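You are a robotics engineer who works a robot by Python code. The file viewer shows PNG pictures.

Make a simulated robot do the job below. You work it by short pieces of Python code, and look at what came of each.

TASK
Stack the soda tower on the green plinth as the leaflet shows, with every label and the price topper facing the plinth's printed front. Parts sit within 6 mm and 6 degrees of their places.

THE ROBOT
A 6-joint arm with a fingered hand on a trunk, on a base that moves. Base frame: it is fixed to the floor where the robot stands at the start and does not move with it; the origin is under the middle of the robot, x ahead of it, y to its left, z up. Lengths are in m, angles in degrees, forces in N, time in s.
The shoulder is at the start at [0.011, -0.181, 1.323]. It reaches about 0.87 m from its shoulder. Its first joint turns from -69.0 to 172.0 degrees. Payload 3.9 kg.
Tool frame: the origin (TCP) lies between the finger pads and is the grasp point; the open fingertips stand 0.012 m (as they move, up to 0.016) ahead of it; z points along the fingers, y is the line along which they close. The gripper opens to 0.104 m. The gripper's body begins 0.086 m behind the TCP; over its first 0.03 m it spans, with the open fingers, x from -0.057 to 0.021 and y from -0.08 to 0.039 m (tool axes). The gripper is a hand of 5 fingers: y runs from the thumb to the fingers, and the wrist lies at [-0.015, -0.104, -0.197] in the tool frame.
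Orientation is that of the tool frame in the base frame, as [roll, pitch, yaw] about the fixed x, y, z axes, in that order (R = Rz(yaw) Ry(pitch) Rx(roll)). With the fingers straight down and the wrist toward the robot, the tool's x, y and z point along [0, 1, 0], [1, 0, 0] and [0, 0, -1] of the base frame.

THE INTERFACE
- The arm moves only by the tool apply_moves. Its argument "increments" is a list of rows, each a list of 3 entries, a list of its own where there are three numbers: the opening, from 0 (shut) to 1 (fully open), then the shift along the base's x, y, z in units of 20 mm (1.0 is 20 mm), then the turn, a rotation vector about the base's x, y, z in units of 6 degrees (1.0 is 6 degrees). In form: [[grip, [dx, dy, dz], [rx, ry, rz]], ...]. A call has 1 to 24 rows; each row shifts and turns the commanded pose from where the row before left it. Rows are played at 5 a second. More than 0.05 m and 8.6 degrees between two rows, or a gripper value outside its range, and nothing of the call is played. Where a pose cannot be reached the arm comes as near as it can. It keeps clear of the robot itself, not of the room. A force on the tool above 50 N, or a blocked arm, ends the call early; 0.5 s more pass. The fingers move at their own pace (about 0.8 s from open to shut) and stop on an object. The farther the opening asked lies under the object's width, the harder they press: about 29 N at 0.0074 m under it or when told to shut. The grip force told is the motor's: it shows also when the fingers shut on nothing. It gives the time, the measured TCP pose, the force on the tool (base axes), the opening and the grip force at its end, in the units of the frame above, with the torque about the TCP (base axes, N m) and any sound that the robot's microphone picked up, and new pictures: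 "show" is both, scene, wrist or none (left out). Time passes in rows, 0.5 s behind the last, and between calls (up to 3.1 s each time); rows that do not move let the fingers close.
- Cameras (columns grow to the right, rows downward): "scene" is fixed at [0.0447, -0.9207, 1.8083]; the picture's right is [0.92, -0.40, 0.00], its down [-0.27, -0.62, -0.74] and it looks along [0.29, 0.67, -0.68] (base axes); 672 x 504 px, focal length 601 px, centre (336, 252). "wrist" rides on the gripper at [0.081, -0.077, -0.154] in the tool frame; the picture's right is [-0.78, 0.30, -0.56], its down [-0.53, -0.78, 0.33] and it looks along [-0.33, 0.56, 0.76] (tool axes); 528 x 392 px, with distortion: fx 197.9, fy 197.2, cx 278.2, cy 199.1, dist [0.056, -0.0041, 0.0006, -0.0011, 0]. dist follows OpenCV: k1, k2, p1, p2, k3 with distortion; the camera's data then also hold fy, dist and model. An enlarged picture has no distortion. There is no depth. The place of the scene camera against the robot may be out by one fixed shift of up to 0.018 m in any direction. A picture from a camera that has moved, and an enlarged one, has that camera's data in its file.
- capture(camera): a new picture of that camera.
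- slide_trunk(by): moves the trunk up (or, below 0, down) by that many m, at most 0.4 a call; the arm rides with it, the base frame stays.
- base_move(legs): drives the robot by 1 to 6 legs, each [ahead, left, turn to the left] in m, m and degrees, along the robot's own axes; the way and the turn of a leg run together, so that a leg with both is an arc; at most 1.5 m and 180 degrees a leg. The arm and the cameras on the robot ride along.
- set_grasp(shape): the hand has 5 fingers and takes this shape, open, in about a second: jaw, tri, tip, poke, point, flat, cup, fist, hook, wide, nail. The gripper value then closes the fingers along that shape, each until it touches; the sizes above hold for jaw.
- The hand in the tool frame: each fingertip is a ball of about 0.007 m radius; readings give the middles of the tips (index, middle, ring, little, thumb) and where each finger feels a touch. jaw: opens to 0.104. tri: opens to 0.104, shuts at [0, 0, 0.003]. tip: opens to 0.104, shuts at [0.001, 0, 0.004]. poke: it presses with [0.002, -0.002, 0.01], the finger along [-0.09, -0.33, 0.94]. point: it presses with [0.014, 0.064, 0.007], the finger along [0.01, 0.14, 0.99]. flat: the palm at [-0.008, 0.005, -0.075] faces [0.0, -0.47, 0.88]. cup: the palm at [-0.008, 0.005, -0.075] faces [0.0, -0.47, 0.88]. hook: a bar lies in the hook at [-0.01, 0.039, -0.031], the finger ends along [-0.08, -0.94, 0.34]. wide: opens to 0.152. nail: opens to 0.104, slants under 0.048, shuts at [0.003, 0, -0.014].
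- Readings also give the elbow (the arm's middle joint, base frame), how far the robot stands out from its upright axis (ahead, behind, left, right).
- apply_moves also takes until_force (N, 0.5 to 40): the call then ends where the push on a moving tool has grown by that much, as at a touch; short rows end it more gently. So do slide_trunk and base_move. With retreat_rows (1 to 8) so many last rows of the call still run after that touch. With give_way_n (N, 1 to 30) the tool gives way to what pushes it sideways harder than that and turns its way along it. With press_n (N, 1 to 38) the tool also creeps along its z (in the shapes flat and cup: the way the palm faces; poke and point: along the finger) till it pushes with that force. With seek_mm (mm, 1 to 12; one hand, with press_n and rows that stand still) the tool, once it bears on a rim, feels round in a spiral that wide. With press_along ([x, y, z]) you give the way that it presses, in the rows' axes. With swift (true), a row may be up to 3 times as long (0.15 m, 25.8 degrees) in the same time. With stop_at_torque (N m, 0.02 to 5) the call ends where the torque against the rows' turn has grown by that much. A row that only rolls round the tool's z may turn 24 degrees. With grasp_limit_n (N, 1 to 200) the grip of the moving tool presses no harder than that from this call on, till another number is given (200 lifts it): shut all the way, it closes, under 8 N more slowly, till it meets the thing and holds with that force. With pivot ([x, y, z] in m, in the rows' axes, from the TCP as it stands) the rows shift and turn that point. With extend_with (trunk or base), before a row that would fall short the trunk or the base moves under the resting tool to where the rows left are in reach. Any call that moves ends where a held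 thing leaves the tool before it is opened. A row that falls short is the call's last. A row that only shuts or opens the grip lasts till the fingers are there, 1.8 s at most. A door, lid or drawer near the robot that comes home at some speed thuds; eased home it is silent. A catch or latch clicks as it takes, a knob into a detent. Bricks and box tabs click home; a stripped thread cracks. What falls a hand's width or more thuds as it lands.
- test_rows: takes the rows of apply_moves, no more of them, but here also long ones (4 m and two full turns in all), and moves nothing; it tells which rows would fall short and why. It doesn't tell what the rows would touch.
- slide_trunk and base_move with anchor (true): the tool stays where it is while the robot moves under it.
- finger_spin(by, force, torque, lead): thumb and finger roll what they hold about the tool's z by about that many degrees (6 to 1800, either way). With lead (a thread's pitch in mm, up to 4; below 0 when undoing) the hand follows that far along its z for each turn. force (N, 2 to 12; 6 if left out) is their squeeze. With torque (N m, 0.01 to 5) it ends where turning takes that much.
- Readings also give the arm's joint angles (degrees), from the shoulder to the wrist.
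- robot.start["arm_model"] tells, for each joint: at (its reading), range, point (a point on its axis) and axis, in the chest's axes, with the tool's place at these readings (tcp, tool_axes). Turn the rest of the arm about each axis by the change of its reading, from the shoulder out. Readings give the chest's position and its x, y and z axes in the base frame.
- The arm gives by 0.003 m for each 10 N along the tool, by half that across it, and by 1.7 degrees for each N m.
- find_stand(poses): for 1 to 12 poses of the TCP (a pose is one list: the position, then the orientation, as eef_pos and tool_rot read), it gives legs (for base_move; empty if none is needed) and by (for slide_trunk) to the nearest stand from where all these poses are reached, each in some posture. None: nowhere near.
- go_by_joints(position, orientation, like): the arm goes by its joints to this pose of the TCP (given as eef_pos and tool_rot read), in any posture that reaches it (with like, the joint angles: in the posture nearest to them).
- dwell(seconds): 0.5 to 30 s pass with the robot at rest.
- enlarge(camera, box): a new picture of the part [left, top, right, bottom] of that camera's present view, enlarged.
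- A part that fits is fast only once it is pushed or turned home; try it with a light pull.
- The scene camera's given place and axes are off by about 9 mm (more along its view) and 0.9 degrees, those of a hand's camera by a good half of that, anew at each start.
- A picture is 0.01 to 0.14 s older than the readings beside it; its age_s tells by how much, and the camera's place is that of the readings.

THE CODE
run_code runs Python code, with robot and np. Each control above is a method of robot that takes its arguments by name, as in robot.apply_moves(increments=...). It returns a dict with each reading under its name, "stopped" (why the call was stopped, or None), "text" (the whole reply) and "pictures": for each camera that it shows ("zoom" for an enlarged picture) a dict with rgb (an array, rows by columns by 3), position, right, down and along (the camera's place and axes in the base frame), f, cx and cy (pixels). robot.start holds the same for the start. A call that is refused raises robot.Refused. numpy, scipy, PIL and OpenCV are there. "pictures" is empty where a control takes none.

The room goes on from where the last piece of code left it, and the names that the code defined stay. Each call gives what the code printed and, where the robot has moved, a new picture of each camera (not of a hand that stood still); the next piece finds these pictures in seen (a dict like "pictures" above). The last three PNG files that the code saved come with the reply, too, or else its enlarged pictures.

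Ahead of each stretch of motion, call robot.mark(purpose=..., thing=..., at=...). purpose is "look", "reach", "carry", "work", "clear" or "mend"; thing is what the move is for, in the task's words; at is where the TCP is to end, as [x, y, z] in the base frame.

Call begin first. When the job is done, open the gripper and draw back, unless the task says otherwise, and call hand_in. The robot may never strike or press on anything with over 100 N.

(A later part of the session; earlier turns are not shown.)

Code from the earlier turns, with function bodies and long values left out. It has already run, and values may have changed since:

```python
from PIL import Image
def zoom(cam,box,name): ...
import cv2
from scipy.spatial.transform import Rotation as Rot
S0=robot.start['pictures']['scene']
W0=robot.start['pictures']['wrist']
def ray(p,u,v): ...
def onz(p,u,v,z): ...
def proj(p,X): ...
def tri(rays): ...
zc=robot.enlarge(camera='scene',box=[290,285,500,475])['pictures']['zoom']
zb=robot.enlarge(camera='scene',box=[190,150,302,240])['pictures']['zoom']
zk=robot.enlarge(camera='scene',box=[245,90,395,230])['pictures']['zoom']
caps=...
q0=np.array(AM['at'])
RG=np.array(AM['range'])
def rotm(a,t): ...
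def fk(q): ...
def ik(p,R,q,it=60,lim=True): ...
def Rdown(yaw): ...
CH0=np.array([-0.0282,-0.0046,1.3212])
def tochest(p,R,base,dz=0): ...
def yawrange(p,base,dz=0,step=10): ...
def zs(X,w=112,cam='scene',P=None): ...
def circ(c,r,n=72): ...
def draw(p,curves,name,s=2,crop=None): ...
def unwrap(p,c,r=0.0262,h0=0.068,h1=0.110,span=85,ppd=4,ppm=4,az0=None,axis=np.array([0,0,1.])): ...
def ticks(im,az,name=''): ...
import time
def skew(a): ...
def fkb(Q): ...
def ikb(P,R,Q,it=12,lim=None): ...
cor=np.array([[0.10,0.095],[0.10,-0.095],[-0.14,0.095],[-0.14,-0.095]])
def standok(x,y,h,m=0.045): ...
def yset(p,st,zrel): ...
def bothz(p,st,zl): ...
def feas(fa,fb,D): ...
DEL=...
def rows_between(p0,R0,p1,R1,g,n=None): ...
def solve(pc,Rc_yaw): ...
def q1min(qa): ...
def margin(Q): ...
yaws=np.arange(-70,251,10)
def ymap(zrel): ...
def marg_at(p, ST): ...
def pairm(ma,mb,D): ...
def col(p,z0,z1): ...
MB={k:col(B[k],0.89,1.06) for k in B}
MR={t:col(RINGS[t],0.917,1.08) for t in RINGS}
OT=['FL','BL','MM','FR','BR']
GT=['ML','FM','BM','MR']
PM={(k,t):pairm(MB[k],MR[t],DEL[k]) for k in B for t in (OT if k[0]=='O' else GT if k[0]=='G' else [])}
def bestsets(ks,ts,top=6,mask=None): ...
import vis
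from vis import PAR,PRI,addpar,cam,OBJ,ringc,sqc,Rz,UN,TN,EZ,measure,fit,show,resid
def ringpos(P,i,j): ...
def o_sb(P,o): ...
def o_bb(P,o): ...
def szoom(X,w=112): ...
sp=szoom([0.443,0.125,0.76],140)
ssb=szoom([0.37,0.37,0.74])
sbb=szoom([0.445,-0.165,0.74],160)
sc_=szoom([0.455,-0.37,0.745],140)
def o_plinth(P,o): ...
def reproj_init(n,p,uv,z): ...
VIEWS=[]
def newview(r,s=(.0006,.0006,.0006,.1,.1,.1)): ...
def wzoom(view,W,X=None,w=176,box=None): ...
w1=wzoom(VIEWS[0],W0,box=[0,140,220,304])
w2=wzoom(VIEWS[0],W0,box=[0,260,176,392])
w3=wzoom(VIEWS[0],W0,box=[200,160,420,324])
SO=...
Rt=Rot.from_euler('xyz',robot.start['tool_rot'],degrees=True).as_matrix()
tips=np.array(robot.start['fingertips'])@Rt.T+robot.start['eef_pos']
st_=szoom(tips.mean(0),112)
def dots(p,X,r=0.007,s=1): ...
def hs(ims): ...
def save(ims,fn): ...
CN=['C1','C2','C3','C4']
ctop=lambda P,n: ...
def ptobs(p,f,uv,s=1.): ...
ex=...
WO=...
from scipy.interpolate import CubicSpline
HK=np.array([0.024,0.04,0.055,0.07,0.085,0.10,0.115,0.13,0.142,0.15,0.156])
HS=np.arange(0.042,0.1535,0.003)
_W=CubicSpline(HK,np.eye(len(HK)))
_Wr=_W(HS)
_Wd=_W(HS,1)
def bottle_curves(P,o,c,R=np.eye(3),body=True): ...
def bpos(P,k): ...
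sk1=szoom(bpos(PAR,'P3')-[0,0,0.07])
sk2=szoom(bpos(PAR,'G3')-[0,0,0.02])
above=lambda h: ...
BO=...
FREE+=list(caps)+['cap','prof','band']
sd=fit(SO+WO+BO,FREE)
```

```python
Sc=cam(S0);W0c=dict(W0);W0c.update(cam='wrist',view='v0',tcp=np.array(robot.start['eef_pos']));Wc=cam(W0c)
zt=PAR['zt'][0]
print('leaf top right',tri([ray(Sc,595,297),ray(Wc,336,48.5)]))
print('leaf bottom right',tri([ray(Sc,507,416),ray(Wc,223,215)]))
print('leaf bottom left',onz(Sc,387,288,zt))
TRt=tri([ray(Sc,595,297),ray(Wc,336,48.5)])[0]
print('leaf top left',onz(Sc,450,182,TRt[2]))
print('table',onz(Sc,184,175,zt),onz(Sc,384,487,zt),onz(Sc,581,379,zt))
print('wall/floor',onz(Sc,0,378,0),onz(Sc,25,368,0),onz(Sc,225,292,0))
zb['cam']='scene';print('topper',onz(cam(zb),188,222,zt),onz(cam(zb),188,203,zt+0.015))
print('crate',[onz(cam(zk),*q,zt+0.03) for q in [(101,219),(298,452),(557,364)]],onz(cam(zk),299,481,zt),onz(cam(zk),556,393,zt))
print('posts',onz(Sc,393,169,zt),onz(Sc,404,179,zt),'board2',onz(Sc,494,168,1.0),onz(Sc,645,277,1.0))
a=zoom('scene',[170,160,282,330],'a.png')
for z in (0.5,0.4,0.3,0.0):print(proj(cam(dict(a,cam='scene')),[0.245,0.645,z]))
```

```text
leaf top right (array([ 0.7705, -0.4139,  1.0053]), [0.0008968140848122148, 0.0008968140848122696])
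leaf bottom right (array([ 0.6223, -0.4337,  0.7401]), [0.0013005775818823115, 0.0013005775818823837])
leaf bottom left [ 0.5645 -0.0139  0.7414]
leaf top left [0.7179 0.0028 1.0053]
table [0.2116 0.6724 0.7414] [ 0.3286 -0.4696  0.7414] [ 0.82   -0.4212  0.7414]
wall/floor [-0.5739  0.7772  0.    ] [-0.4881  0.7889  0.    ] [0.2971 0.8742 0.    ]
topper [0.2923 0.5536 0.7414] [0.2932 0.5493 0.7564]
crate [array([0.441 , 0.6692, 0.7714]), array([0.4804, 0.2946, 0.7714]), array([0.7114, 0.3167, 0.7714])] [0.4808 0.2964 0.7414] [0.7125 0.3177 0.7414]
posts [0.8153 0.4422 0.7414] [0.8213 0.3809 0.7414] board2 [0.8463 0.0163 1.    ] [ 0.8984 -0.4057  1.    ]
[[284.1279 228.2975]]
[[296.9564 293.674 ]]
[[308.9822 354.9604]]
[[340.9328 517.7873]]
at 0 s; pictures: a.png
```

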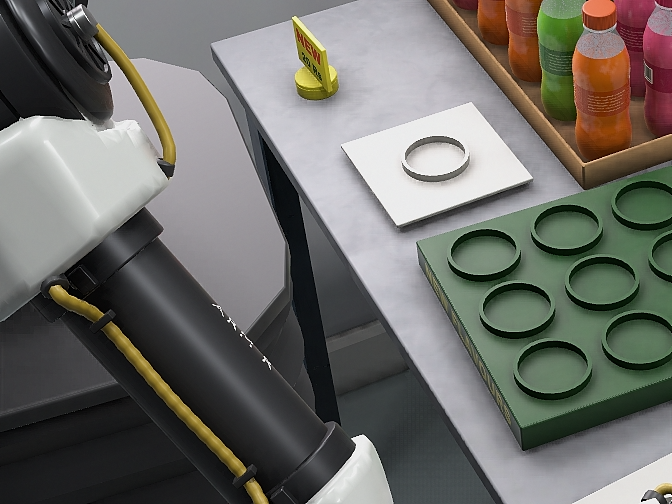

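```python
TE0=np.array([0.2116,0.6724]);TE1=np.array([0.3286,-0.4696]);tn=np.array([TE0[1]-TE1[1],TE1[0]-TE0[0]]);tn/=np.linalg.norm(tn)
def standok(x,y,h,m=0.04):
    c,s=np.cos(np.radians(h)),np.sin(np.radians(h));P=cor@np.array([[c,s],[-s,c]])+[x,y]
    if ((P-TE0)@tn).max()+0.06>-m: return False
    if np.hypot(x-0.26,y-0.635)<0.285+0.03+0.035: return False
    if np.hypot(x-0.37,y+0.42)<0.285+0.03+0.035: return False
    if 0.825+0.11*x-y<0.285+0.06: return False
    return True
def Rdb(y):
    y=np.radians(np.asarray(y,float));R=np.zeros(y.shape+(3,3));R[...,0,0]=np.cos(y);R[...,1,0]=np.sin(y);R[...,0,1]=np.sin(y);R[...,1,1]=-np.cos(y);R[...,2,2]=-1;return R
def sd_box(X,c,R,h):
    d=np.abs((X-c)@R)-h;return np.linalg.norm(np.maximum(d,0),axis=-1)+np.minimum(d.max(-1),0)
def sd_cyl(X,c,r,z0,z1):
    a=np.hypot(X[...,0]-c[0],X[...,1]-c[1])-r;b=np.abs(X[...,2]-(z0+z1)/2)-(z1-z0)/2
    return np.hypot(np.maximum(a,0),np.maximum(b,0))+np.minimum(np.maximum(a,b),0)
LB0=np.array([0.5645,-0.0139,0.7414]);LB1=np.array([0.6223,-0.4337,0.7401]);LT1=np.array([0.7705,-0.4139,1.0053])
_u=(LB0-LB1);_v=(LT1-LB1);_lr=np.c_[_u/np.linalg.norm(_u),_v/np.linalg.norm(_v),np.cross(_u,_v)/np.linalg.norm(np.cross(_u,_v))]
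WORLD={'table':('b',np.array([0.77,0.15,zt-0.2]),Rz(5.85),np.array([0.5,0.574,0.2])),
 'leaf':('b',LB1+_u/2+_v/2,_lr,np.array([np.linalg.norm(_u)/2,np.linalg.norm(_v)/2,0.005])),
 'leaf2':('b',np.array([0.87,-0.19,0.87]),Rz(7),np.array([0.1,0.22,0.135])),
 'crate':('b',np.array([0.577,0.494,zt+0.015]),Rz(5.85),np.array([0.117,0.19,0.015])),
 'posts':('c',(0.818,0.41),0.045,zt,zt+0.17),'topper':('c',(0.293,0.552),0.032,zt,zt+0.07),
 'plinth':('b',np.r_[PAR['plinth'][:2],zt+0.018],Rz(2),np.array([0.125,0.125,0.018]))}
BOT={k:bpos(PAR,k) for k in caps}   # cap-top centres of standing bottles
def sdf(X,skip=()):
    d=np.full(X.shape[:-1],9.)
    for n,o in WORLD.items():
        if n in skip: continue
        d=np.minimum(d,sd_box(X,*o[1:]) if o[0]=='b' else sd_cyl(X,*o[1:]))
    for k,c in BOT.items():
        if k in skip: continue
        a=np.hypot(X[...,0]-c[0],X[...,1]-c[1]);dz=X[...,2]-c[2]
        for r,t,b in((0.0155,0,-0.03),(0.022,-0.03,-0.05),(0.027,-0.045,-0.16)):
            aa=a-r;bb=np.abs(dz-(t+b)/2)-(t-b)/2
            d=np.minimum(d,np.hypot(np.maximum(aa,0),np.maximum(bb,0))+np.minimum(np.maximum(aa,bb),0))
    return d
def handsph(gap):
    y=gap/2+0.007
    return np.array([[0.006,y,0.003,.008],[-0.011,y,0.004,.008],[-0.028,y,0,.008],[-0.043,y,-0.016,.008],[0,-y,0.003,.008],
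      [0.005,y*0.6+0.025,-0.025,.012],[-0.025,y*0.6+0.025,-0.025,.012],[0,-y*0.6-0.018,-0.025,.013],
      [0.003,0.045,-0.06,.022],[-0.035,0.045,-0.06,.022],[0,-0.04,-0.06,.022],[-0.015,-0.01,-0.11,.048],[-0.015,-0.05,-0.14,.05],[0.081,-0.077,-0.154,.03]])
HELD_BOTTLE=np.array([[0,0,z,r] for z,r in((0.035,0.022),(0.06,0.027),(0.085,0.027),(0.11,0.027),(0.135,0.027))])
def chestT(st):
    Rb=Rz(st[2]);return np.array([st[0],st[1],st[3]])+Rb@CH0,Rb
def armsph(Q,st):
    pp,RR,pts,axs=fkb(Q);w0=pts[:,3]+axs[:,3]*((pts[:,4]-pts[:,3])*axs[:,3]).sum(1,keepdims=True)
    X=np.stack([(pts[:,1]+pts[:,2])/2,pts[:,1]*0.25+pts[:,2]*0.75,pts[:,2],(pts[:,2]+pts[:,3])/2,pts[:,3],(pts[:,3]*2+w0)/3,(pts[:,3]+2*w0)/3,w0,pts[:,4],pts[:,5]],1)
    r=np.array([.05,.055,.07,.055,.05,.045,.045,.055,.06,.05])
    tb=sd_box(X[:,1:5],np.array([0.008,0.005,-0.745]),np.eye(3),np.array([0.12,0.095,0.44]))-0.06
    c,Rb=chestT(st);return X@Rb.T+c,r,tb
def ikw(W,st,Q,it=4):
    c,Rb=chestT(st);P=(W[:,:3]-c)@Rb;R=Rdb(W[:,3]-st[2])
    Q,ok=ikb(P,R,Q,it);pp,RR,_,_=fkb(Q)
    return Q,np.linalg.norm(pp-P,axis=1)+0.3*np.linalg.norm(Rot.from_matrix(R@RR.transpose(0,2,1)).as_rotvec(),axis=1)
def ikseed(W,st):
    W=np.atleast_2d(W);c,Rb=chestT(st);P=(W[:,:3]-c)@Rb;n=len(W);Q=np.tile(q0,(n,1));Pm=np.array([0.58,-0.28,-0.38])
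    Q,_=ikb(np.tile(Pm,(n,1)),np.tile(Rdown(90),(n,1,1)),Q,8)
    for s in np.linspace(0,1,11)[1:]:
        Q,_=ikb(Pm+(P-Pm)*s,Rdb(90+(W[:,3]-st[2]-90)*s),Q,3)
    return ikw(W,st,Q,6)
def margins(Q):
    return np.c_[np.minimum(Q-RG[:,0],RG[:,1]-Q)[:,[0,1,4,5,6]],Q[:,1]-q1min(Q[:,0]),(Q[:,3]-12)*0.4,-Q[:,5]-25]
def clearances(W,Q,st,gap,held,skip):
    X,r,tb=armsph(Q,st);R=Rdb(W[:,3]);hsph=handsph(gap)
    H=W[:,None,:3]+np.einsum('nij,kj->nki',R,hsph[:,:3])
    out=[sdf(X)-r,sdf(H,skip)-hsph[:,3]]
    if held is not None: out.append(sdf(W[:,None,:3]+np.einsum('nij,kj->nki',R,held[:,:3]),skip)-held[:,3])
    else: out.append(np.ones((len(W),1)))
    return out+[tb]
SCL=np.array([1,1,1,0.0035])
def plan(w0,w1,st,gap=0.05,held=None,skip=(),zmid=None,N=32,hc=0.022,bc=0.015,mm=4,it=30,vs=(0.02,0.02),via=None,verbose=True):
    w0=np.array(w0,float);w1=np.array(w1,float);s=np.linspace(0,1,N+1)
    if via is None:
        zmid=zmid or max(w0[2],w1[2])+0.03
        a=w0.copy();a[2]=zmid;b=w1.copy();b[2]=zmid;via=[a,b]
        K=np.array([w0,a,b,w1]);L=np.r_[0,np.cumsum(np.linalg.norm(np.diff(K[:,:3],axis=0),axis=1)+1e-4)]
        W=np.stack([np.interp(s,L/L[-1],K[:,i]) for i in range(4)],1);W[:,3]=w0[3]+(w1[3]-w0[3])*s
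    else:
        K=np.array([w0,*via,w1]);L=np.r_[0,np.cumsum(np.linalg.norm(np.diff(K,axis=0)*SCL,axis=1)+1e-4)]
        W=np.stack([np.interp(s,L/L[-1],K[:,i]) for i in range(4)],1)
    Q,e=ikseed(W,st)
    def pen(W,Q):
        Q,e=ikw(W,st,Q,3);ca,ch,cb,tb=clearances(W,Q,st,gap,held,skip)
        return np.c_[e[:,None]*10,np.maximum(mm-margins(Q),0)*0.01,np.maximum(0.025-ca,0)*3,np.maximum(hc-ch,0)*3,np.maximum(bc-cb,0)*4,np.maximum(0.035-tb,0)*0.5],Q
    D1=np.diff(np.eye(N+1),axis=0);D2=np.diff(np.eye(N+1),2,axis=0);Hs=np.kron(0.25*D1.T@D1+2*D2.T@D2,np.eye(4))
    fix=np.zeros((N+1,4),bool);fix[0]=fix[-1]=True
    if vs[0]: W[1,:2]=w0[:2];fix[1,:2]=True
    if vs[1]: W[-2,:2]=w1[:2];fix[-2,:2]=True
    fr=~fix.ravel()
    cost=lambda W,r:(W*SCL).ravel()@Hs@(W*SCL).ravel()+(r[1:-1]**2).sum()
    r,Q=pen(W,Q);c0=cost(W,r);lam=0.01
    for _ in range(it):
        J=np.stack([(pen(W+np.eye(4)[i]*5e-4/SCL[i],Q)[0]-r)/5e-4 for i in range(4)],2)
        A=Hs.copy();g=Hs@(W*SCL).ravel()
        for i in range(1,N): A[4*i:4*i+4,4*i:4*i+4]+=J[i].T@J[i];g[4*i:4*i+4]+=J[i].T@r[i]
        for tr in range(7):
            d=np.zeros(4*(N+1));d[fr]=-np.linalg.solve(A[np.ix_(fr,fr)]+lam*np.eye(fr.sum()),g[fr]);d=d.reshape(-1,4)
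            d*=min(1,0.02/max(np.abs(d).max(),1e-9));W2=W+d/SCL;r2,Q2=pen(W2,Q);c2=cost(W2,r2)
            if c2<c0: W,r,Q,c0=W2,r2,Q2,c2;lam=max(lam/3,1e-3);break
            lam*=5
        else: break
    if verbose: check(W,st,gap,held,skip)
    return W
def check(W,st,gap,held,skip,pr=True):
    t=np.linspace(0,len(W)-1,3*(len(W)-1)+1);Wd=np.stack([np.interp(t,np.arange(len(W)),W[:,i]) for i in range(4)],1)
    Q,e=ikseed(Wd,st);ca,ch,cb,tb=clearances(Wd,Q,st,gap,held,skip);m=margins(Q)
    o=dict(ik=e.max(),margin=m.min(),arm=ca.min(),hand=ch.min(),held=cb.min(),trunk=tb.min(),dq=np.abs(np.diff(Q,axis=0)).max()*3,len=np.linalg.norm(np.diff(W[:,:3],axis=0),axis=1).sum(),ztop=W[:,2].max())
    if pr: print({k:round(float(v),3) for k,v in o.items()},'at',np.unravel_index(m.argmin(),m.shape))
    return o
RN={'FL':(-1,1),'ML':(0,1),'BL':(1,1),'FM':(-1,0),'MM':(0,0),'BM':(1,0),'FR':(-1,-1),'MR':(0,-1),'BR':(1,-1)}
RINGS={n:ringpos(PAR,*ij) for n,ij in RN.items()}
ST=np.array([(x,y,h,dz) for x in np.arange(-0.2,0.16,0.02) for y in np.arange(-0.1,0.5,0.02) for h in range(-10,81,5) if standok(x,y,h) for dz in (0.03,0,-0.04,-0.08,-0.12)])
def upd():
    global MB,MR,PM
    MB={k:col(BOT[k],0.897,1.06) for k in BOT if k in DEL}
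    MR={t:col(RINGS[t],0.925,1.08) for t in RINGS}
    PM={(k,t):pairm(MB[k],MR[t],DEL[k]) for k in MB for t in (OT if k[0]=='O' else GT if k[0]=='G' else [])}
upd()
bestsets(['O3','O2'],['FL','MM','FR'])
bestsets(['O3','O2','O1'],['FL','MM','FR'],4)
bestsets(['O1','O5','O4'],OT,4)
bestsets(['O3','O2','O1','O5'],OT,4)
```

```text
['O3', 'O2'] (np.float64(13.7), ('MM', 'FL'), [-0.16, 0.2, 50.0, -0.04], [[10.0, 163.0], [40.0, 151.0]])
['O3', 'O2'] (np.float64(12.2), ('FL', 'MM'), [-0.16, 0.18, 50.0, -0.12], [[20.0, 163.0], [30.0, 151.0]])
['O3', 'O2'] (np.float64(8.6), ('FL', 'FR'), [-0.14, 0.14, 45.0, -0.08], [[10.0, 163.0], [60.0, 151.0]])
['O3', 'O2'] (np.float64(8.6), ('MM', 'FR'), [-0.14, 0.14, 45.0, -0.08], [[0.0, 163.0], [60.0, 151.0]])
['O3', 'O2'] (np.float64(6.9), ('FR', 'FL'), [-0.18, 0.42, 25.0, -0.12], [[0.0, 163.0], [20.0, 151.0]])
['O3', 'O2'] (np.float64(4.7), ('FR', 'MM'), [-0.18, 0.44, 25.0, -0.08], [[0.0, 163.0], [10.0, 151.0]])
['O3', 'O2', 'O1'] (np.float64(3.3), ('FL', 'MM', 'FR'), [-0.16, 0.46, 20.0, -0.08], [[10.0, 163.0], [10.0, 151.0], [150.0, -168.0]])
['O3', 'O2', 'O1'] (np.float64(3.3), ('MM', 'FL', 'FR'), [-0.16, 0.46, 20.0, -0.08], [[-10.0, 163.0], [10.0, 151.0], [150.0, -168.0]])
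['O3', 'O2', 'O1'] (np.float64(3.1), ('FL', 'FR', 'MM'), [-0.06, 0.46, 15.0, 0.0], [[0.0, 163.0], [200.0, -209.0], [170.0, -168.0]])
['O3', 'O2', 'O1'] (np.float64(3.1), ('MM', 'FR', 'FL'), [-0.06, 0.46, 15.0, 0.0], [[-20.0, 163.0], [200.0, -209.0], [190.0, -168.0]])
['O1', 'O5', 'O4'] (np.float64(3.7), ('BL', 'BR', 'FL'), [-0.08, 0.46, 25.0, -0.08], [[170.0, -168.0], [120.0, -137.0], [50.0, 170.0]])
['O1', 'O5', 'O4'] (np.float64(3.7), ('MM', 'BR', 'FL'), [-0.08, 0.46, 25.0, -0.08], [[160.0, -168.0], [120.0, -137.0], [50.0, 170.0]])
['O1', 'O5', 'O4'] (np.float64(3.2), ('BL', 'MM', 'FL'), [-0.08, 0.46, 25.0, -0.08], [[170.0, -168.0], [120.0, -137.0], [50.0, 170.0]])
['O1', 'O5', 'O4'] (np.float64(3.2), ('BR', 'MM', 'FL'), [-0.08, 0.46, 25.0, -0.08], [[150.0, -168.0], [120.0, -137.0], [50.0, 170.0]])
['O3', 'O2', 'O1', 'O5'] (np.float64(2.8), ('FL', 'BL', 'MM', 'BR'), [-0.06, 0.44, 20.0, 0.0], [[30.0, 163.0], [200.0, -209.0], [180.0, -168.0], [110.0, -137.0]])
['O3', 'O2', 'O1', 'O5'] (np.float64(2.8), ('MM', 'BL', 'FL', 'BR'), [-0.06, 0.44, 20.0, 0.0], [[-10.0, 163.0], [200.0, -209.0], [190.0, -168.0], [110.0, -137.0]])
['O3', 'O2', 'O1', 'O5'] (np.float64(1.9), ('MM', 'FL', 'BL', 'BR'), [-0.08, 0.46, 25.0, -0.08], [[10.0, 163.0], [70.0, 151.0], [170.0, -168.0], [120.0, -137.0]])
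['O3', 'O2', 'O1', 'O5'] (np.float64(1.9), ('BR', 'FL', 'BL', 'MM'), [-0.08, 0.46, 25.0, -0.08], [[170.0, -197.0], [70.0, 151.0], [170.0, -168.0], [120.0, -137.0]])
at 0 s; pictures: none, as the robot has not moved
```

```python
def colm(p,st,ys,dzs=(0,0.04),clear=True):
    W=np.array([[p[0],p[1],p[2]+d,y] for d in dzs for y in ys]);Q,e=ikseed(W,st)
    m=np.where(e<0.001,margins(Q).min(1),-20)
    if clear:
        X,r,tb=armsph(Q,st);m=np.minimum(m,((sdf(X)-r).min(1)-0.015)*400);m=np.minimum(m,(tb.min(1)-0.02)*400)
    return m.reshape(len(dzs),-1).min(0)
def bestyaw(a,b,D,st,st2=None,both=True):
    st2=st2 or st;ys=np.arange(-60,240,3.)+st[2];ma=colm(a,st,ys);out=[]
    for d in ((D,D-360) if both else (D,)):
        m=np.minimum(ma,colm(b,st2,ys+d));i=m.argmax();out.append((round(m[i],1),ys[i],d))
    return max(out)
LB=0.160
gp=lambda k:BOT[k]-[0,0,0.004]
pl=lambda t:RINGS[t]+[0,0,LB-0.004]
t=time.time()
for st in [(-0.14,0.14,45,-0.08),(-0.12,0.14,45,-0.08),(-0.14,0.16,45,-0.06),(-0.12,0.12,50,-0.08),(-0.14,0.18,42,-0.08),(-0.14,0.14,45,-0.1),(-0.11,0.10,50,-0.1)]:
    print(st,bestyaw(gp('O3'),pl('MM'),163,st),bestyaw(gp('O2'),pl('FR'),151,st),bestyaw(gp('O3'),pl('FR'),163,st),bestyaw(gp('O2'),pl('MM'),151,st))
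print(time.time()-t)
st=(-0.14,0.14,45,-0.08)
m,y,d=bestyaw(gp('O3'),pl('MM'),163,st)
W=plan(np.r_[gp('O3')+[0,0,0.02],y],np.r_[pl('MM')+[0,0,0.03],y+d],st,0.03,HELD_BOTTLE,('O3',),zmid=0.98);print(W[::3]);print(time.time()-t)
m,y,d=bestyaw(gp('O2'),pl('FR'),151,st)
BOT['x']=pl('MM')
W=plan(np.r_[gp('O2')+[0,0,0.02],y],np.r_[pl('FR')+[0,0,0.03],y+d],st,0.03,HELD_BOTTLE,('O3','O2'),zmid=1.1);print(W[::3]);print(time.time()-t)
del BOT['x']
```

```text
(-0.14, 0.14, 45, -0.08) (np.float64(13.8), np.float64(54.0), 163) (np.float64(8.7), np.float64(105.0), 151) (np.float64(15.7), np.float64(87.0), 163) (np.float64(-6.8), np.float64(87.0), 151)
(-0.12, 0.14, 45, -0.08) (np.float64(13.1), np.float64(45.0), 163) (np.float64(8.5), np.float64(111.0), 151) (np.float64(14.0), np.float64(93.0), 163) (np.float64(2.6), np.float64(81.0), 151)
(-0.14, 0.16, 45, -0.06) (np.float64(15.4), np.float64(54.0), 163) (np.float64(11.0), np.float64(108.0), 151) (np.float64(16.9), np.float64(90.0), 163) (np.float64(0.9), np.float64(81.0), 151)
(-0.12, 0.12, 50, -0.08) (np.float64(16.4), np.float64(59.0), 163) (np.float64(11.0), np.float64(125.0), 151) (np.float64(11.0), np.float64(113.0), 163) (np.float64(5.9), np.float64(86.0), 151)
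(-0.14, 0.18, 42, -0.08) (np.float64(14.1), np.float64(48.0), 163) (np.float64(8.3), np.float64(102.0), 151) (np.float64(15.2), np.float64(87.0), 163) (np.float64(2.0), np.float64(75.0), 151)
(-0.14, 0.14, 45, -0.1) (np.float64(13.8), np.float64(51.0), 163) (np.float64(10.1), np.float64(105.0), 151) (np.float64(16.1), np.float64(87.0), 163) (np.float64(-5.5), np.float64(84.0), 151)
(-0.11, 0.1, 50, -0.1) (np.float64(14.6), np.float64(59.0), 163) (np.float64(11.8), np.float64(119.0), 151) (np.float64(15.0), np.float64(107.0), 163) (np.float64(3.7), np.float64(86.0), 151)
16.370750904083252
{'ik': 0.0, 'margin': 14.249, 'arm': 0.129, 'hand': 0.034, 'held': -0.016, 'trunk': 0.137, 'dq': 7.949, 'len': 0.301, 'ztop': 1.0} at (np.int64(96), np.int64(3))
[[  0.5216   0.348    0.9174  54.    ]
 [  0.5189   0.3413   0.9802  69.2813]
 [  0.5113   0.3224   0.9979  84.5625]
 [  0.502    0.2994   0.9998  99.8438]
 [  0.4922   0.2749   0.9963 115.125 ]
 [  0.4821   0.25     0.9909 130.4063]
 [  0.472    0.2249   0.9849 145.6875]
 [  0.462    0.2001   0.9786 160.9688]
 [  0.4523   0.1759   0.9722 176.25  ]
 [  0.4434   0.1538   0.9658 191.5313]
 [  0.4369   0.1377   0.9594 206.8125]]
17.74478054046631
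{'ik': 0.0, 'margin': 4.121, 'arm': 0.129, 'hand': 0.03, 'held': -0.016, 'trunk': 0.166, 'dq': 12.375, 'len': 0.618, 'ztop': 1.066} at (np.int64(44), np.int64(3))
[[  0.5063   0.4963   0.9174 105.    ]
 [  0.4979   0.4896   0.9916 118.9126]
 [  0.4755   0.4671   1.0315 132.8338]
 [  0.4563   0.4286   1.0507 146.7738]
 [  0.4404   0.3758   1.0604 160.7329]
 [  0.4224   0.3156   1.0657 174.6752]
 [  0.4047   0.2517   1.065  188.6273]
 [  0.3887   0.1879   1.0588 202.8459]
 [  0.376    0.1305   1.048  217.426 ]
 [  0.369    0.0876   1.027  232.3963]
 [  0.362    0.059    0.9894 246.3677]]
21.708171129226685
at 0 s; pictures: none, as the robot has not moved
```

```python
LAST=dict(robot.start);LOG=[]
def rec(r):
    global LAST
    if 'eef_pos' in r: LAST=r
    LOG.append({k:v for k,v in r.items() if k not in('pictures',)})
    return r
def brief(r):
    print('pos',r['eef_pos'],'rot',r['tool_rot'],'F',r['force'],'gap',r['finger_gap'],r['grip_force'],'base',r.get('robot x, y, heading'),'chest',r.get('chest position'),'t',r['clock'],'STOP' if r['stopped'] else '',r['stopped'] or '')
    known=('clock','eef_pos','tool_rot','force:','wrist_torque','finger_gap','grip_force','shape','fingertips:','joint angles','elbow','trunk travel','robot x','stands out','chest')
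    for l in r['text'].split('\n'):
        if l.strip() and not l.startswith(known): print('   >',l)
def Rof(r): return Rot.from_euler('xyz',r['tool_rot'],degrees=True).as_matrix()
def stand(r=None):
    r=r or LAST;x,y,h=r['robot x, y, heading'];return (x,y,h,r['chest position'][2]-1.3212)
def cur(r=None):
    r=r or LAST;h=stand(r)[2];y=r['tool_rot'][2];y=(y-h-90+180)%360-180+h+90
    return np.r_[r['eef_pos'],y]
def mkrows(W,g,vp=0.04,vr=8.2,ease=(1,1),Rend=None,nmin=1):
    W=np.array(W,float);d=np.diff(W,axis=0)
    L=np.r_[0,np.cumsum(np.maximum(np.linalg.norm(d[:,:3],axis=1)/vp,np.abs(d[:,3])/vr)+1e-9)]
    n=max(nmin,int(np.ceil(L[-1])))
    while True:
        v=np.ones(n)
        if ease[0] and n>1: v[0]=0.5
        if ease[1] and n>1: v[-1]=0.4
        if ease[1] and n>3: v[-2]=0.8
        if v.sum()>=L[-1]:break
        n+=1
    t=np.r_[0,np.cumsum(v)]/v.sum()*L[-1]
    P=np.stack([np.interp(t,L,W[:,i]) for i in range(4)],1)
    R0=Rof(LAST);e0=Rot.from_matrix(R0@Rdown(P[0,3]).T).as_rotvec();e1=np.zeros(3) if Rend is None else np.array(Rend)
    Rs=[Rot.from_rotvec(e0+(e1-e0)*(t[i]/t[-1])).as_matrix()@Rdown(P[i,3]) for i in range(n+1)]
    gs=[g(t[i+1]/t[-1]) if callable(g) else g for i in range(n)]
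    return [[float(np.clip(gs[i],0,1)),((P[i+1,:3]-P[i,:3])/0.02).tolist(),(np.degrees(Rot.from_matrix(Rs[i+1]@Rs[i].T).as_rotvec())/6).tolist()] for i in range(n)]
def play(rows,test=True,**kw):
    if test and len(rows)<=24:
        tx=robot.test_rows(increments=rows)['text']
        if 'would fall short' in tx: print('NOT PLAYED:',tx);return None
    while rows:
        k=len(rows) if len(rows)<=24 else (len(rows)+1)//2 if len(rows)<=48 else 24
        r=rec(robot.apply_moves(increments=rows[:k],**kw));rows=rows[k:]
        if r['stopped']:break
    brief(r);return r
def leg_to(st1,frac=1.0):
    x,y,h,_=stand();d=Rz(-h)[:2,:2]@(np.array(st1[:2])-[x,y]);th=np.radians(st1[2]-h)
    if abs(th)>1e-4: d=np.linalg.solve(np.array([[np.sin(th),np.cos(th)-1],[1-np.cos(th),np.sin(th)]])/th,d)
    return [float(d[0]*frac),float(d[1]*frac),float(np.degrees(th)*frac)]
def carry_frame(w,sa,sb):  # pose w at stand sb -> where the same arm pose lies at stand sa
    ca,Ra=chestT(sa);cb,Rb=chestT(sb);return np.r_[ca+Ra@Rb.T@(w[:3]-cb),w[3]-sb[2]+sa[2]]
def sweep(w,sa,sb,gap,held=None,skip=(),n=12):
    Q,e=ikseed(w,sa);out=[]
    th=np.radians(sb[2]-sa[2]);Mf=lambda t:(np.array([[np.sin(t),np.cos(t)-1],[1-np.cos(t),np.sin(t)]])/t if abs(t)>1e-5 else np.eye(2))
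    v=np.linalg.solve(Mf(th),np.array(sb[:2])-sa[:2]);ok=True
    for s in np.linspace(0,1,n):
        xy=np.array(sa[:2])+Mf(th*s)@v*s;st=(xy[0],xy[1],sa[2]+(sb[2]-sa[2])*s,sa[3]);ww=carry_frame(w,st,sa)
        c=clearances(ww[None],Q,st,gap,held,skip);out.append([c[0].min(),c[1].min(),c[2].min()]);ok&=standok(*st[:3],m=0.025)
    return np.array(out).min(0),ok
S1=(-0.14,0.16,45,-0.06)
wh=np.r_[BOT['O3']+[0,0,0.055],54]
w_here=carry_frame(wh,stand(),S1);print(w_here,sweep(w_here,stand(),S1,0.06))
W=plan(cur(),w_here,stand(),0.1,vs=(0,0),via=[(cur()+w_here)/2+[0,0,0.01,0]])
G60=0.058/0.104
rows=mkrows(W,lambda s:1+(G60-1)*min(1,s*1.3));print(len(rows))
robot.mark(purpose='reach',thing='orange soda bottle',at=gp('O3').tolist())
r=play(rows,show='wrist')
if r and not r['stopped']:
    newview(r);Wp=r['pictures']['wrist']
    wa=[wzoom(VIEWS[-1],Wp,np.r_[PAR['bb'][:2],zt+0.01],220),wzoom(VIEWS[-1],Wp,ctop(PAR,'C1'),176),wzoom(VIEWS[-1],Wp,RINGS['MM'],176)]
    save([show(p,['bb','plinth']+CN,s=1) for p in wa],'a.png')
    lg=leg_to(S1,0.5);print(lg)
    r=rec(robot.base_move(legs=[lg]));brief(r)
```

```text
[ 0.6006 -0.3378  1.0164  8.8   ] (array([0.1506, 0.0457, 1.    ]), True)
{'ik': 0.0, 'margin': 16.147, 'arm': 0.174, 'hand': 0.103, 'held': 1.0, 'trunk': 0.128, 'dq': 3.28, 'len': 0.154, 'ztop': 1.016} at (np.int64(96), np.int64(5))
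12
pos [0.5989, -0.3375, 1.0167] rot [-179.9, 0.0, 8.9] F [0.3, 0.1, 0.3] gap 0.0579 0.0 base [0.001, -0.0008, -0.2] chest [-0.0267, -0.003, 1.3221] t 3.6  
   > joints allow a turn about the tool's z of: [30.0, -150.0]
[-0.03545468928632788, 0.10387158742697501, 22.600000000000005]
pos [0.6287, 0.0125, 1.0182] rot [-179.9, 0.1, 31.5] F [0.4, 0.1, 0.0] gap 0.0582 0.0 base [-0.0551, 0.0893, 22.3] chest [-0.078, 0.0822, 1.3222] t 5.9
at 6 s; pictures: scene, wrist, a.png
```

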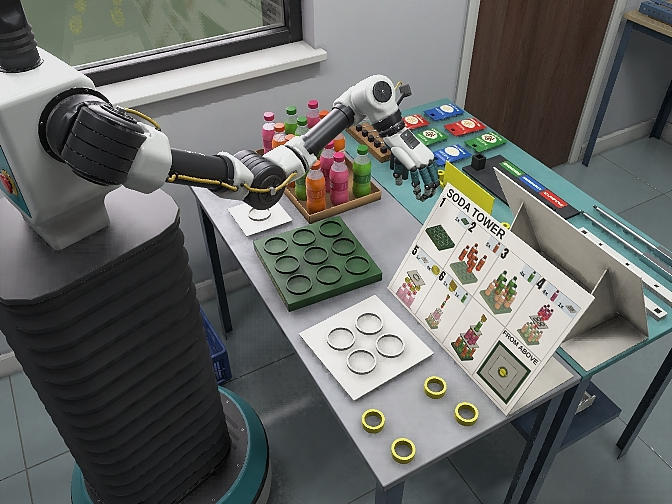

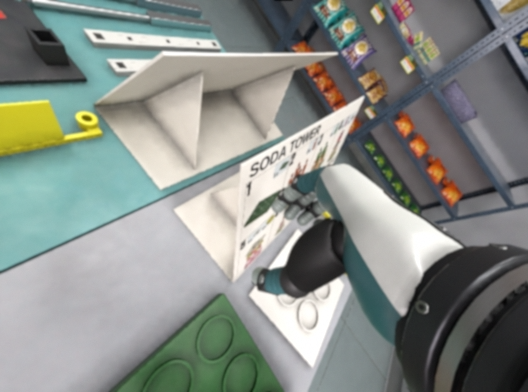

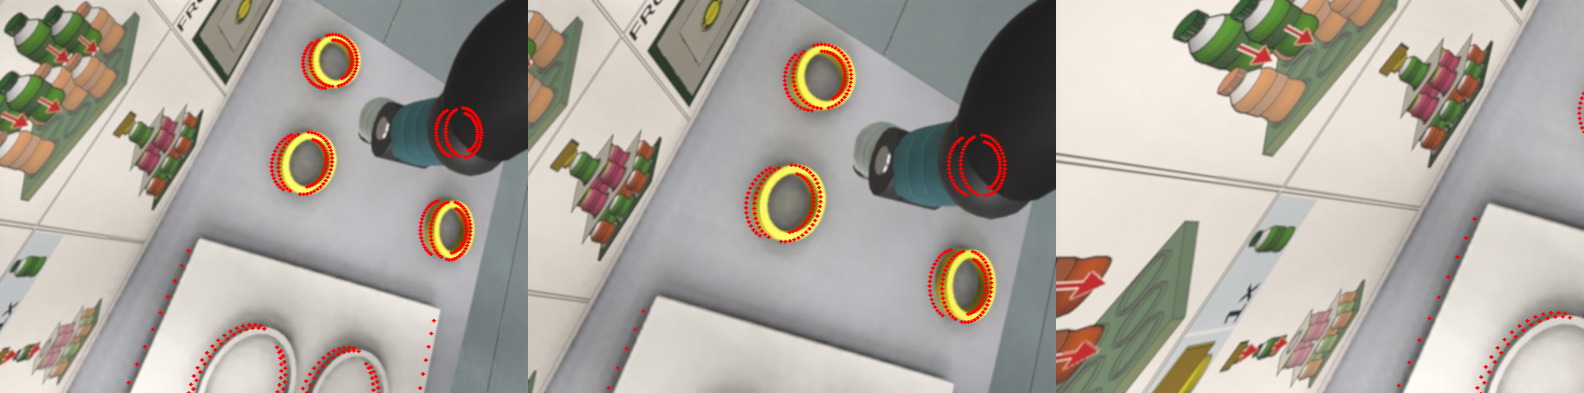

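```python
newview(LAST);Wp=seen['wrist']
wb=[wzoom(VIEWS[-1],Wp,RINGS['BR'],200),wzoom(VIEWS[-1],Wp,np.r_[PAR['bb'][:2],zt+0.01],132)]
sbb=szoom(np.r_[PAR['bb'][:2],zt+0.01],140)
def meas(lst,rng,**kw):
    out=[]
    for e in lst:
        o=measure(e[0],e[1],rng,mask=e[2] if len(e)>2 else None,**kw)
        if o: out.append(o)
    return out
SL=[(sp,'plinth'),(ssb,'sb'),(sbb,'bb')]+[(sc_,n) for n in CN]
WL=[(w1,'bb'),(w1,'C1'),(w1,'C2'),(w2,'C3'),(w2,'C4'),(wa[0],'bb'),(wa[1],'C1'),(wa[1],'C2'),(wa[1],'C4')]
FREE+=['v1','v2']
for rng in (0.005,0.003):
    SO=meas(SL,0.0015);WO=meas(WL,rng);sd=fit(SO+WO+BO,FREE,it=3)
WL+=[(wb[0],'plinth'),(wb[1],'bb')]
for rng in (0.004,0.002,0.002):
    SO=meas(SL,0.0015);WO=meas(WL,rng);sd=fit(SO+WO+BO,FREE,it=3)
for n in ['zt','plinth','pdim','bb','bbdim','O3','scene','wrist','v0','v1','v2']:print(n,PAR[n],sd[n])
save([show(p,['bb','plinth']+CN,WO,s=1) for p in [wa[0]]+wb],'a.png')
a=zoom('scene',[385,255,540,415],'b.png');a=zoom('scene',[170,280,300,410],'c.png');a['cam']='scene';ablue=a
```

```text
zt [0.7417] [0.004]
plinth [0.4327 0.1332 2.0056] [0.0015 0.0015 0.1742]
pdim [0.0303 0.1246 0.0781] [0.0007 0.0005 0.0002]
bb [ 0.4349 -0.1583 11.025 ] [0.0011 0.0011 0.162 ]
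bbdim [0.0119 0.1079 0.0391] [0.0004 0.0003 0.0001]
O3 [0.5193 0.3485] [0.002  0.0028]
scene [-0.0011 -0.006  -0.0079  0.6865 -0.5211  0.0693] [0.0028 0.0025 0.0045 0.0903 0.1167 0.1036]
wrist [-0.0003  0.0016 -0.0019  0.2737  0.1972  0.5345] [0.0023 0.0019 0.003  0.1715 0.1215 0.1445]
v0 [-0.     -0.      0.0001 -0.0154  0.0097  0.0476] [0.0006 0.0006 0.0005 0.0954 0.0961 0.0737]
v1 [ 0.      0.0001 -0.0001 -0.0078 -0.0303 -0.0354] [0.0006 0.0006 0.0005 0.0957 0.0879 0.0769]
v2 [ 0.     -0.     -0.     -0.0198 -0.0077 -0.0227] [0.0006 0.0006 0.0006 0.0929 0.0907 0.0787]
at 6 s; pictures: a.png, b.png, c.png
```

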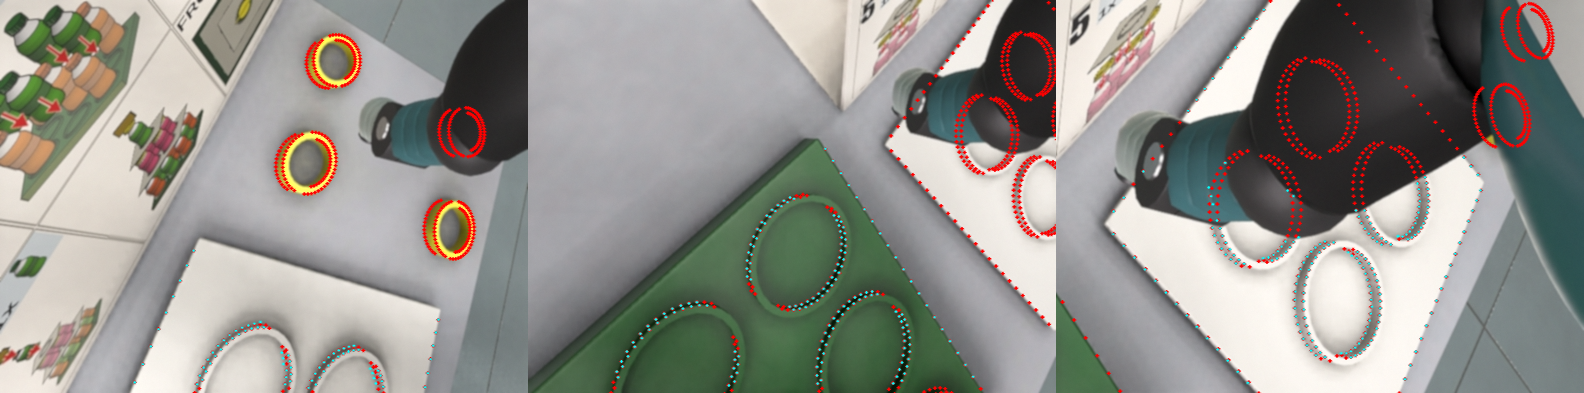

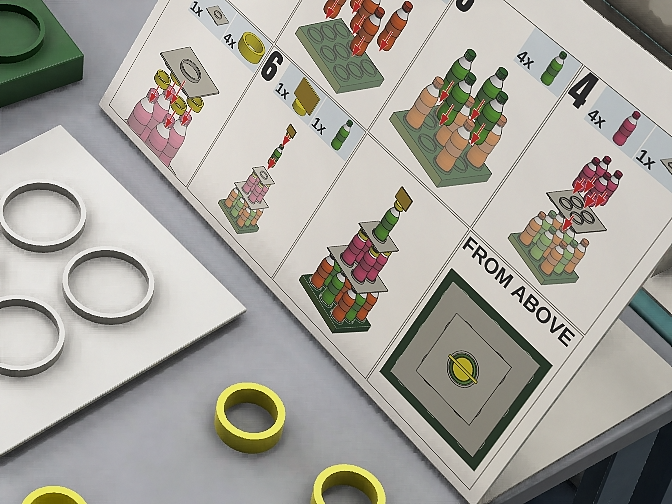

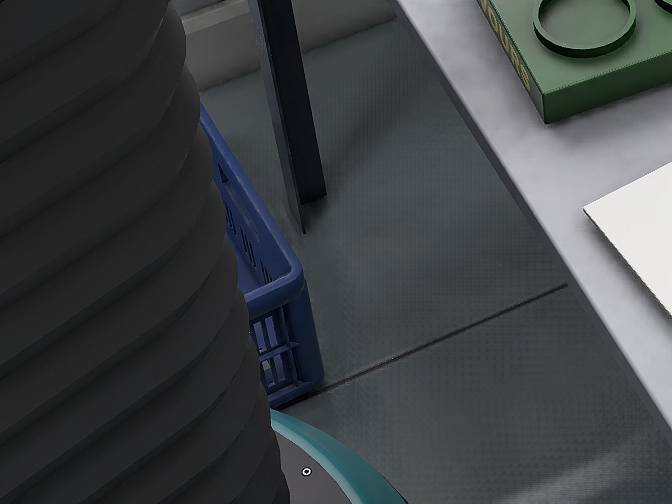

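```python
ca=cam(ablue)
print('corner bottom',onz(ca,322,385,0),onz(ca,305,397,0),onz(ca,275,408,0))
for z in (0.1,0.12,0.15): print(z,'rim',onz(ca,303,272,z),onz(ca,295,288,z),onz(ca,246,303,z),onz(ca,200,105,z))
print('leg',onz(ca,305,233,0),onz(ca,327,195,0),'wall',onz(ca,200,90,0),onz(ca,390,18,0))
Sc=cam(dict(seen['scene'],cam='scene'))
img=cv2.resize(seen['scene']['rgb'],None,fx=2,fy=2,interpolation=cv2.INTER_CUBIC)
for z in (0,0.1,0.2,0.3):
    cv2.polylines(img,[(proj(Sc,circ([-0.0551,0.0893,z],0.285))*2).astype(np.int32)],True,(255,255,0),1)
save(img[400:,:700],'a.png')
zoom('scene',[0,300,160,504],'b.png')
print(LAST['stands out'])
```

```text
corner bottom [0.1986 0.4358 0.    ] [0.1803 0.429  0.    ] [0.1514 0.4281 0.    ]
0.1 rim [0.2085 0.49   0.1   ] [0.1967 0.4748 0.1   ] [0.151  0.4759 0.1   ] [0.1708 0.735  0.1   ]
0.12 rim [0.2065 0.4733 0.12  ] [0.1949 0.4583 0.12  ] [0.1497 0.4594 0.12  ] [0.1693 0.7154 0.12  ]
0.15 rim [0.2036 0.4483 0.15  ] [0.1922 0.4336 0.15  ] [0.1478 0.4346 0.15  ] [0.167  0.6861 0.15  ]
leg [0.2332 0.6204 0.    ] [0.2669 0.6596 0.    ] wall [0.1834 0.854  0.    ] [ 0.3995  0.877  -0.    ]
[0.631, 0.324, 0.284, 0.407]
at 6 s; pictures: a.png, b.png
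```

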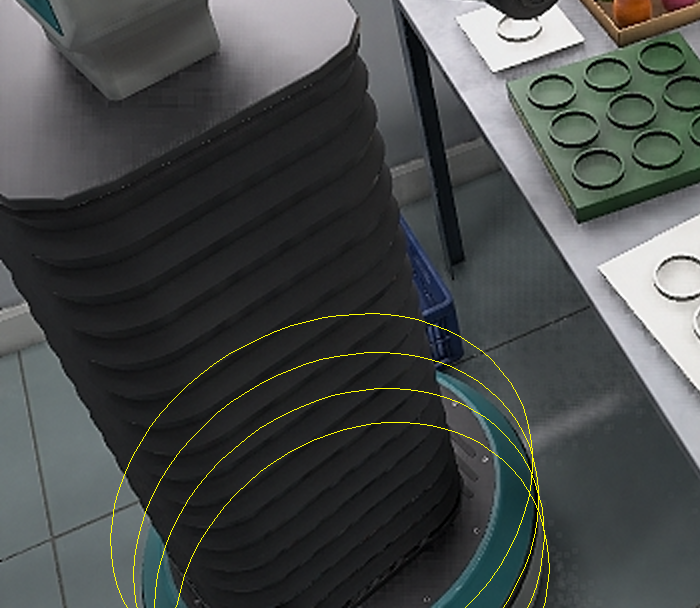

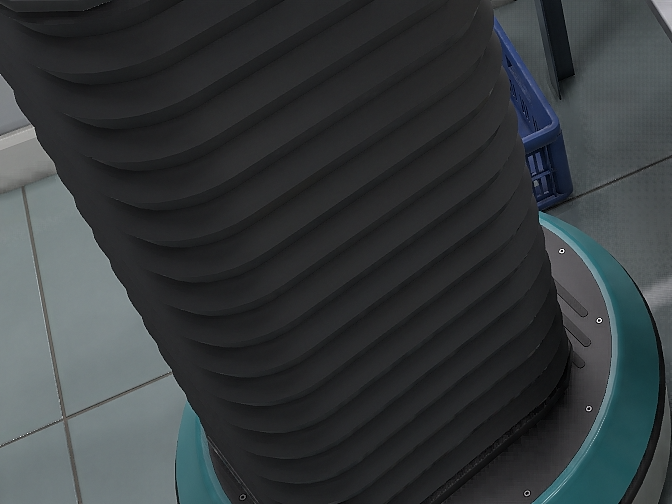

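```python
def crate_gap(x,y): return -(-0.151*(x-0.15)+0.988*(y-0.424))-0.285
def table_gap(x,y,h):
    c,s=np.cos(np.radians(h)),np.sin(np.radians(h));P=cor@np.array([[c,s],[-s,c]])+[x,y]
    return -(((P-TE0)@tn).max()+0.06)
def standok(x,y,h,m=0.035,mc=0.02):
    return table_gap(x,y,h)>m and crate_gap(x,y)>mc and np.hypot(x-0.37,y+0.42)>0.285+0.03+0.035
def syncmodel():
    global RINGS,zt
    zt=PAR['zt'][0]
    for k in BOT:
        if k in caps and k not in MOVED: BOT[k]=bpos(PAR,k)
    RINGS={n:ringpos(PAR,*ij) for n,ij in RN.items()}
MOVED=set();syncmodel()
ST=np.array([(x,y,h,dz) for x in np.arange(-0.2,0.13,0.02) for y in np.arange(-0.2,0.13,0.02) for h in range(0,111,5) if standok(x,y,h) for dz in (0.03,0,-0.04,-0.08,-0.12,-0.16,-0.2,-0.24,-0.28)])
print(len(ST));upd()
for k in MB:
    m=MB[k];ok=(m>3);wy=(yaws[None]+ST[:,2:3])
    if not ok.any(): print(k,'none',m.max());continue
    i,j=np.unravel_index(m.argmax(),m.shape)
    print(k,'world yaw',wy[ok].min(),wy[ok].max(),'best',m.max().round(1),ST[i].round(2),yaws[j],'| highest dz',ST[ok.any(1),3].max(), 'min heading',ST[ok.any(1),2].min())
for (k,t),(m,a) in PM.items():
    i=m.argmax()
    if m[i]>0:print(k,t,(m>2).sum(),m[i].round(1),ST[i].round(2),a[i])
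```

```text
42174
P1 world yaw 50.0 260.0 best 34.7 [  0.06   0.06 105.    -0.12] 60 | highest dz 0.03 min heading 55.0
O1 world yaw 35.0 280.0 best 36.8 [ 0.06  0.1  90.   -0.04] 80 | highest dz 0.03 min heading 45.0
O2 world yaw 25.0 330.0 best 36.4 [ 0.06  0.08 85.    0.  ] 100 | highest dz 0.03 min heading 40.0
G1 world yaw 20.0 330.0 best 36.7 [-0.04  0.04 80.   -0.08] 70 | highest dz 0.03 min heading 30.0
O3 world yaw 15.0 295.0 best 36.8 [-0.   -0.02 80.   -0.08] 110 | highest dz 0.03 min heading 25.0
G2 world yaw 50.0 240.0 best 31.2 [  0.06   0.08 105.    -0.12] 30 | highest dz 0.03 min heading 70.0
G3 world yaw 35.0 260.0 best 34.4 [ 0.06  0.1  90.   -0.08] 60 | highest dz 0.03 min heading 55.0
G4 world yaw 30.0 265.0 best 34.6 [ 0.02  0.08 85.   -0.08] 60 | highest dz 0.03 min heading 40.0
P2 world yaw 20.0 280.0 best 35.6 [ 0.06 -0.   85.   -0.08] 70 | highest dz 0.03 min heading 30.0
P3 world yaw 15.0 295.0 best 36.9 [ 0.02  0.02 75.   -0.08] 80 | highest dz 0.03 min heading 25.0
P4 world yaw 70.0 210.0 best 26.3 [  0.06   0.1  100.    -0.12] 50 | highest dz 0.0 min heading 85.0
O4 world yaw 45.0 230.0 best 30.1 [ 0.06  0.1  95.   -0.08] 60 | highest dz 0.03 min heading 65.0
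O5 world yaw 25.0 235.0 best 35.4 [ 0.06  0.08 90.   -0.16] 40 | highest dz 0.03 min heading 55.0
G5 world yaw 15.0 255.0 best 34.6 [-0.    0.06 80.   -0.12] 30 | highest dz 0.03 min heading 25.0
O1 FL 98 10.6 [-0.04  0.06 70.   -0.16] [ 20. 192.]
O1 BL 77 15.7 [ 0.06 -0.02 85.   -0.08] [ 30. 192.]
O1 MM 13 7.1 [-0.06  0.06 65.   -0.08] [ 50. 192.]
O1 BR 0 0.8 [-0.    0.08 55.   -0.04] [ 50. 192.]
O2 FL 1542 18.9 [-0.04  0.02 70.   -0.08] [ 40. 151.]
O2 BL 1155 17.8 [ 0.08 -0.1  85.   -0.12] [ 30. 151.]
O2 MM 617 16.3 [ 0.06 -0.1  80.   -0.08] [ 50. 151.]
O2 FR 28 7.1 [-0.08  0.06 50.   -0.12] [ 70. 151.]
O2 BR 126 11.8 [-0.08  0.04 60.   -0.16] [ 40. 151.]
G1 ML 2275 18.5 [ 0.06 -0.14 90.   -0.04] [ 10. 170.]
G1 FM 1084 18.2 [-0.02 -0.1  80.   -0.08] [ 30. 170.]
G1 BM 908 14.8 [ 0.06 -0.16 85.   -0.12] [ 20. 170.]
G1 MR 413 14.2 [ 0.04 -0.14 75.   -0.16] [ 30. 170.]
O3 FL 4086 25.8 [-0.04 -0.04 80.    0.03] [ 20. 163.]
O3 BL 3588 23.1 [ 0.06 -0.16 90.    0.  ] [ 10. 163.]
O3 MM 2762 19.8 [ 0.08 -0.2  90.    0.  ] [ 20. 163.]
O3 FR 1187 17.7 [-0.02 -0.18 80.   -0.08] [ 40. 163.]
O3 BR 1266 15.8 [ 0.04 -0.18 75.   -0.12] [ 20. 163.]
G3 ML 75 11.1 [ 0.06 -0.   80.   -0.16] [ 40. 170.]
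G3 BM 6 7.3 [ 0.02  0.06 65.   -0.08] [ 50. 170.]
G4 ML 742 17.8 [ 0.04  0.02 70.   -0.08] [ 40. 149.]
G4 FM 38 10.9 [ 0.06 -0.12 85.   -0.16] [ 50. 149.]
G4 BM 219 13.8 [ 0.02  0.04 65.   -0.08] [ 50. 149.]
G4 MR 28 8.5 [-0.02  0.08 50.   -0.08] [ 70. 149.]
O4 BL 3 4.6 [ 0.02  0.08 70.   -0.12] [ 40. 170.]
O5 BL 9 7.9 [ 0.06 -0.02 85.   -0.08] [ 10. 223.]
G5 ML 1867 22.9 [ 0.1  -0.16 95.    0.  ] [ 40. 142.]
G5 FM 655 17.4 [ 0.06 -0.18 90.   -0.08] [ 50. 142.]
G5 BM 1102 19.1 [ 0.02 -0.06 70.   -0.12] [ 40. 142.]
G5 MR 473 16.1 [-0.    0.04 50.   -0.08] [ 60. 142.]
at 6 s; pictures: none, as the robot has not moved
```

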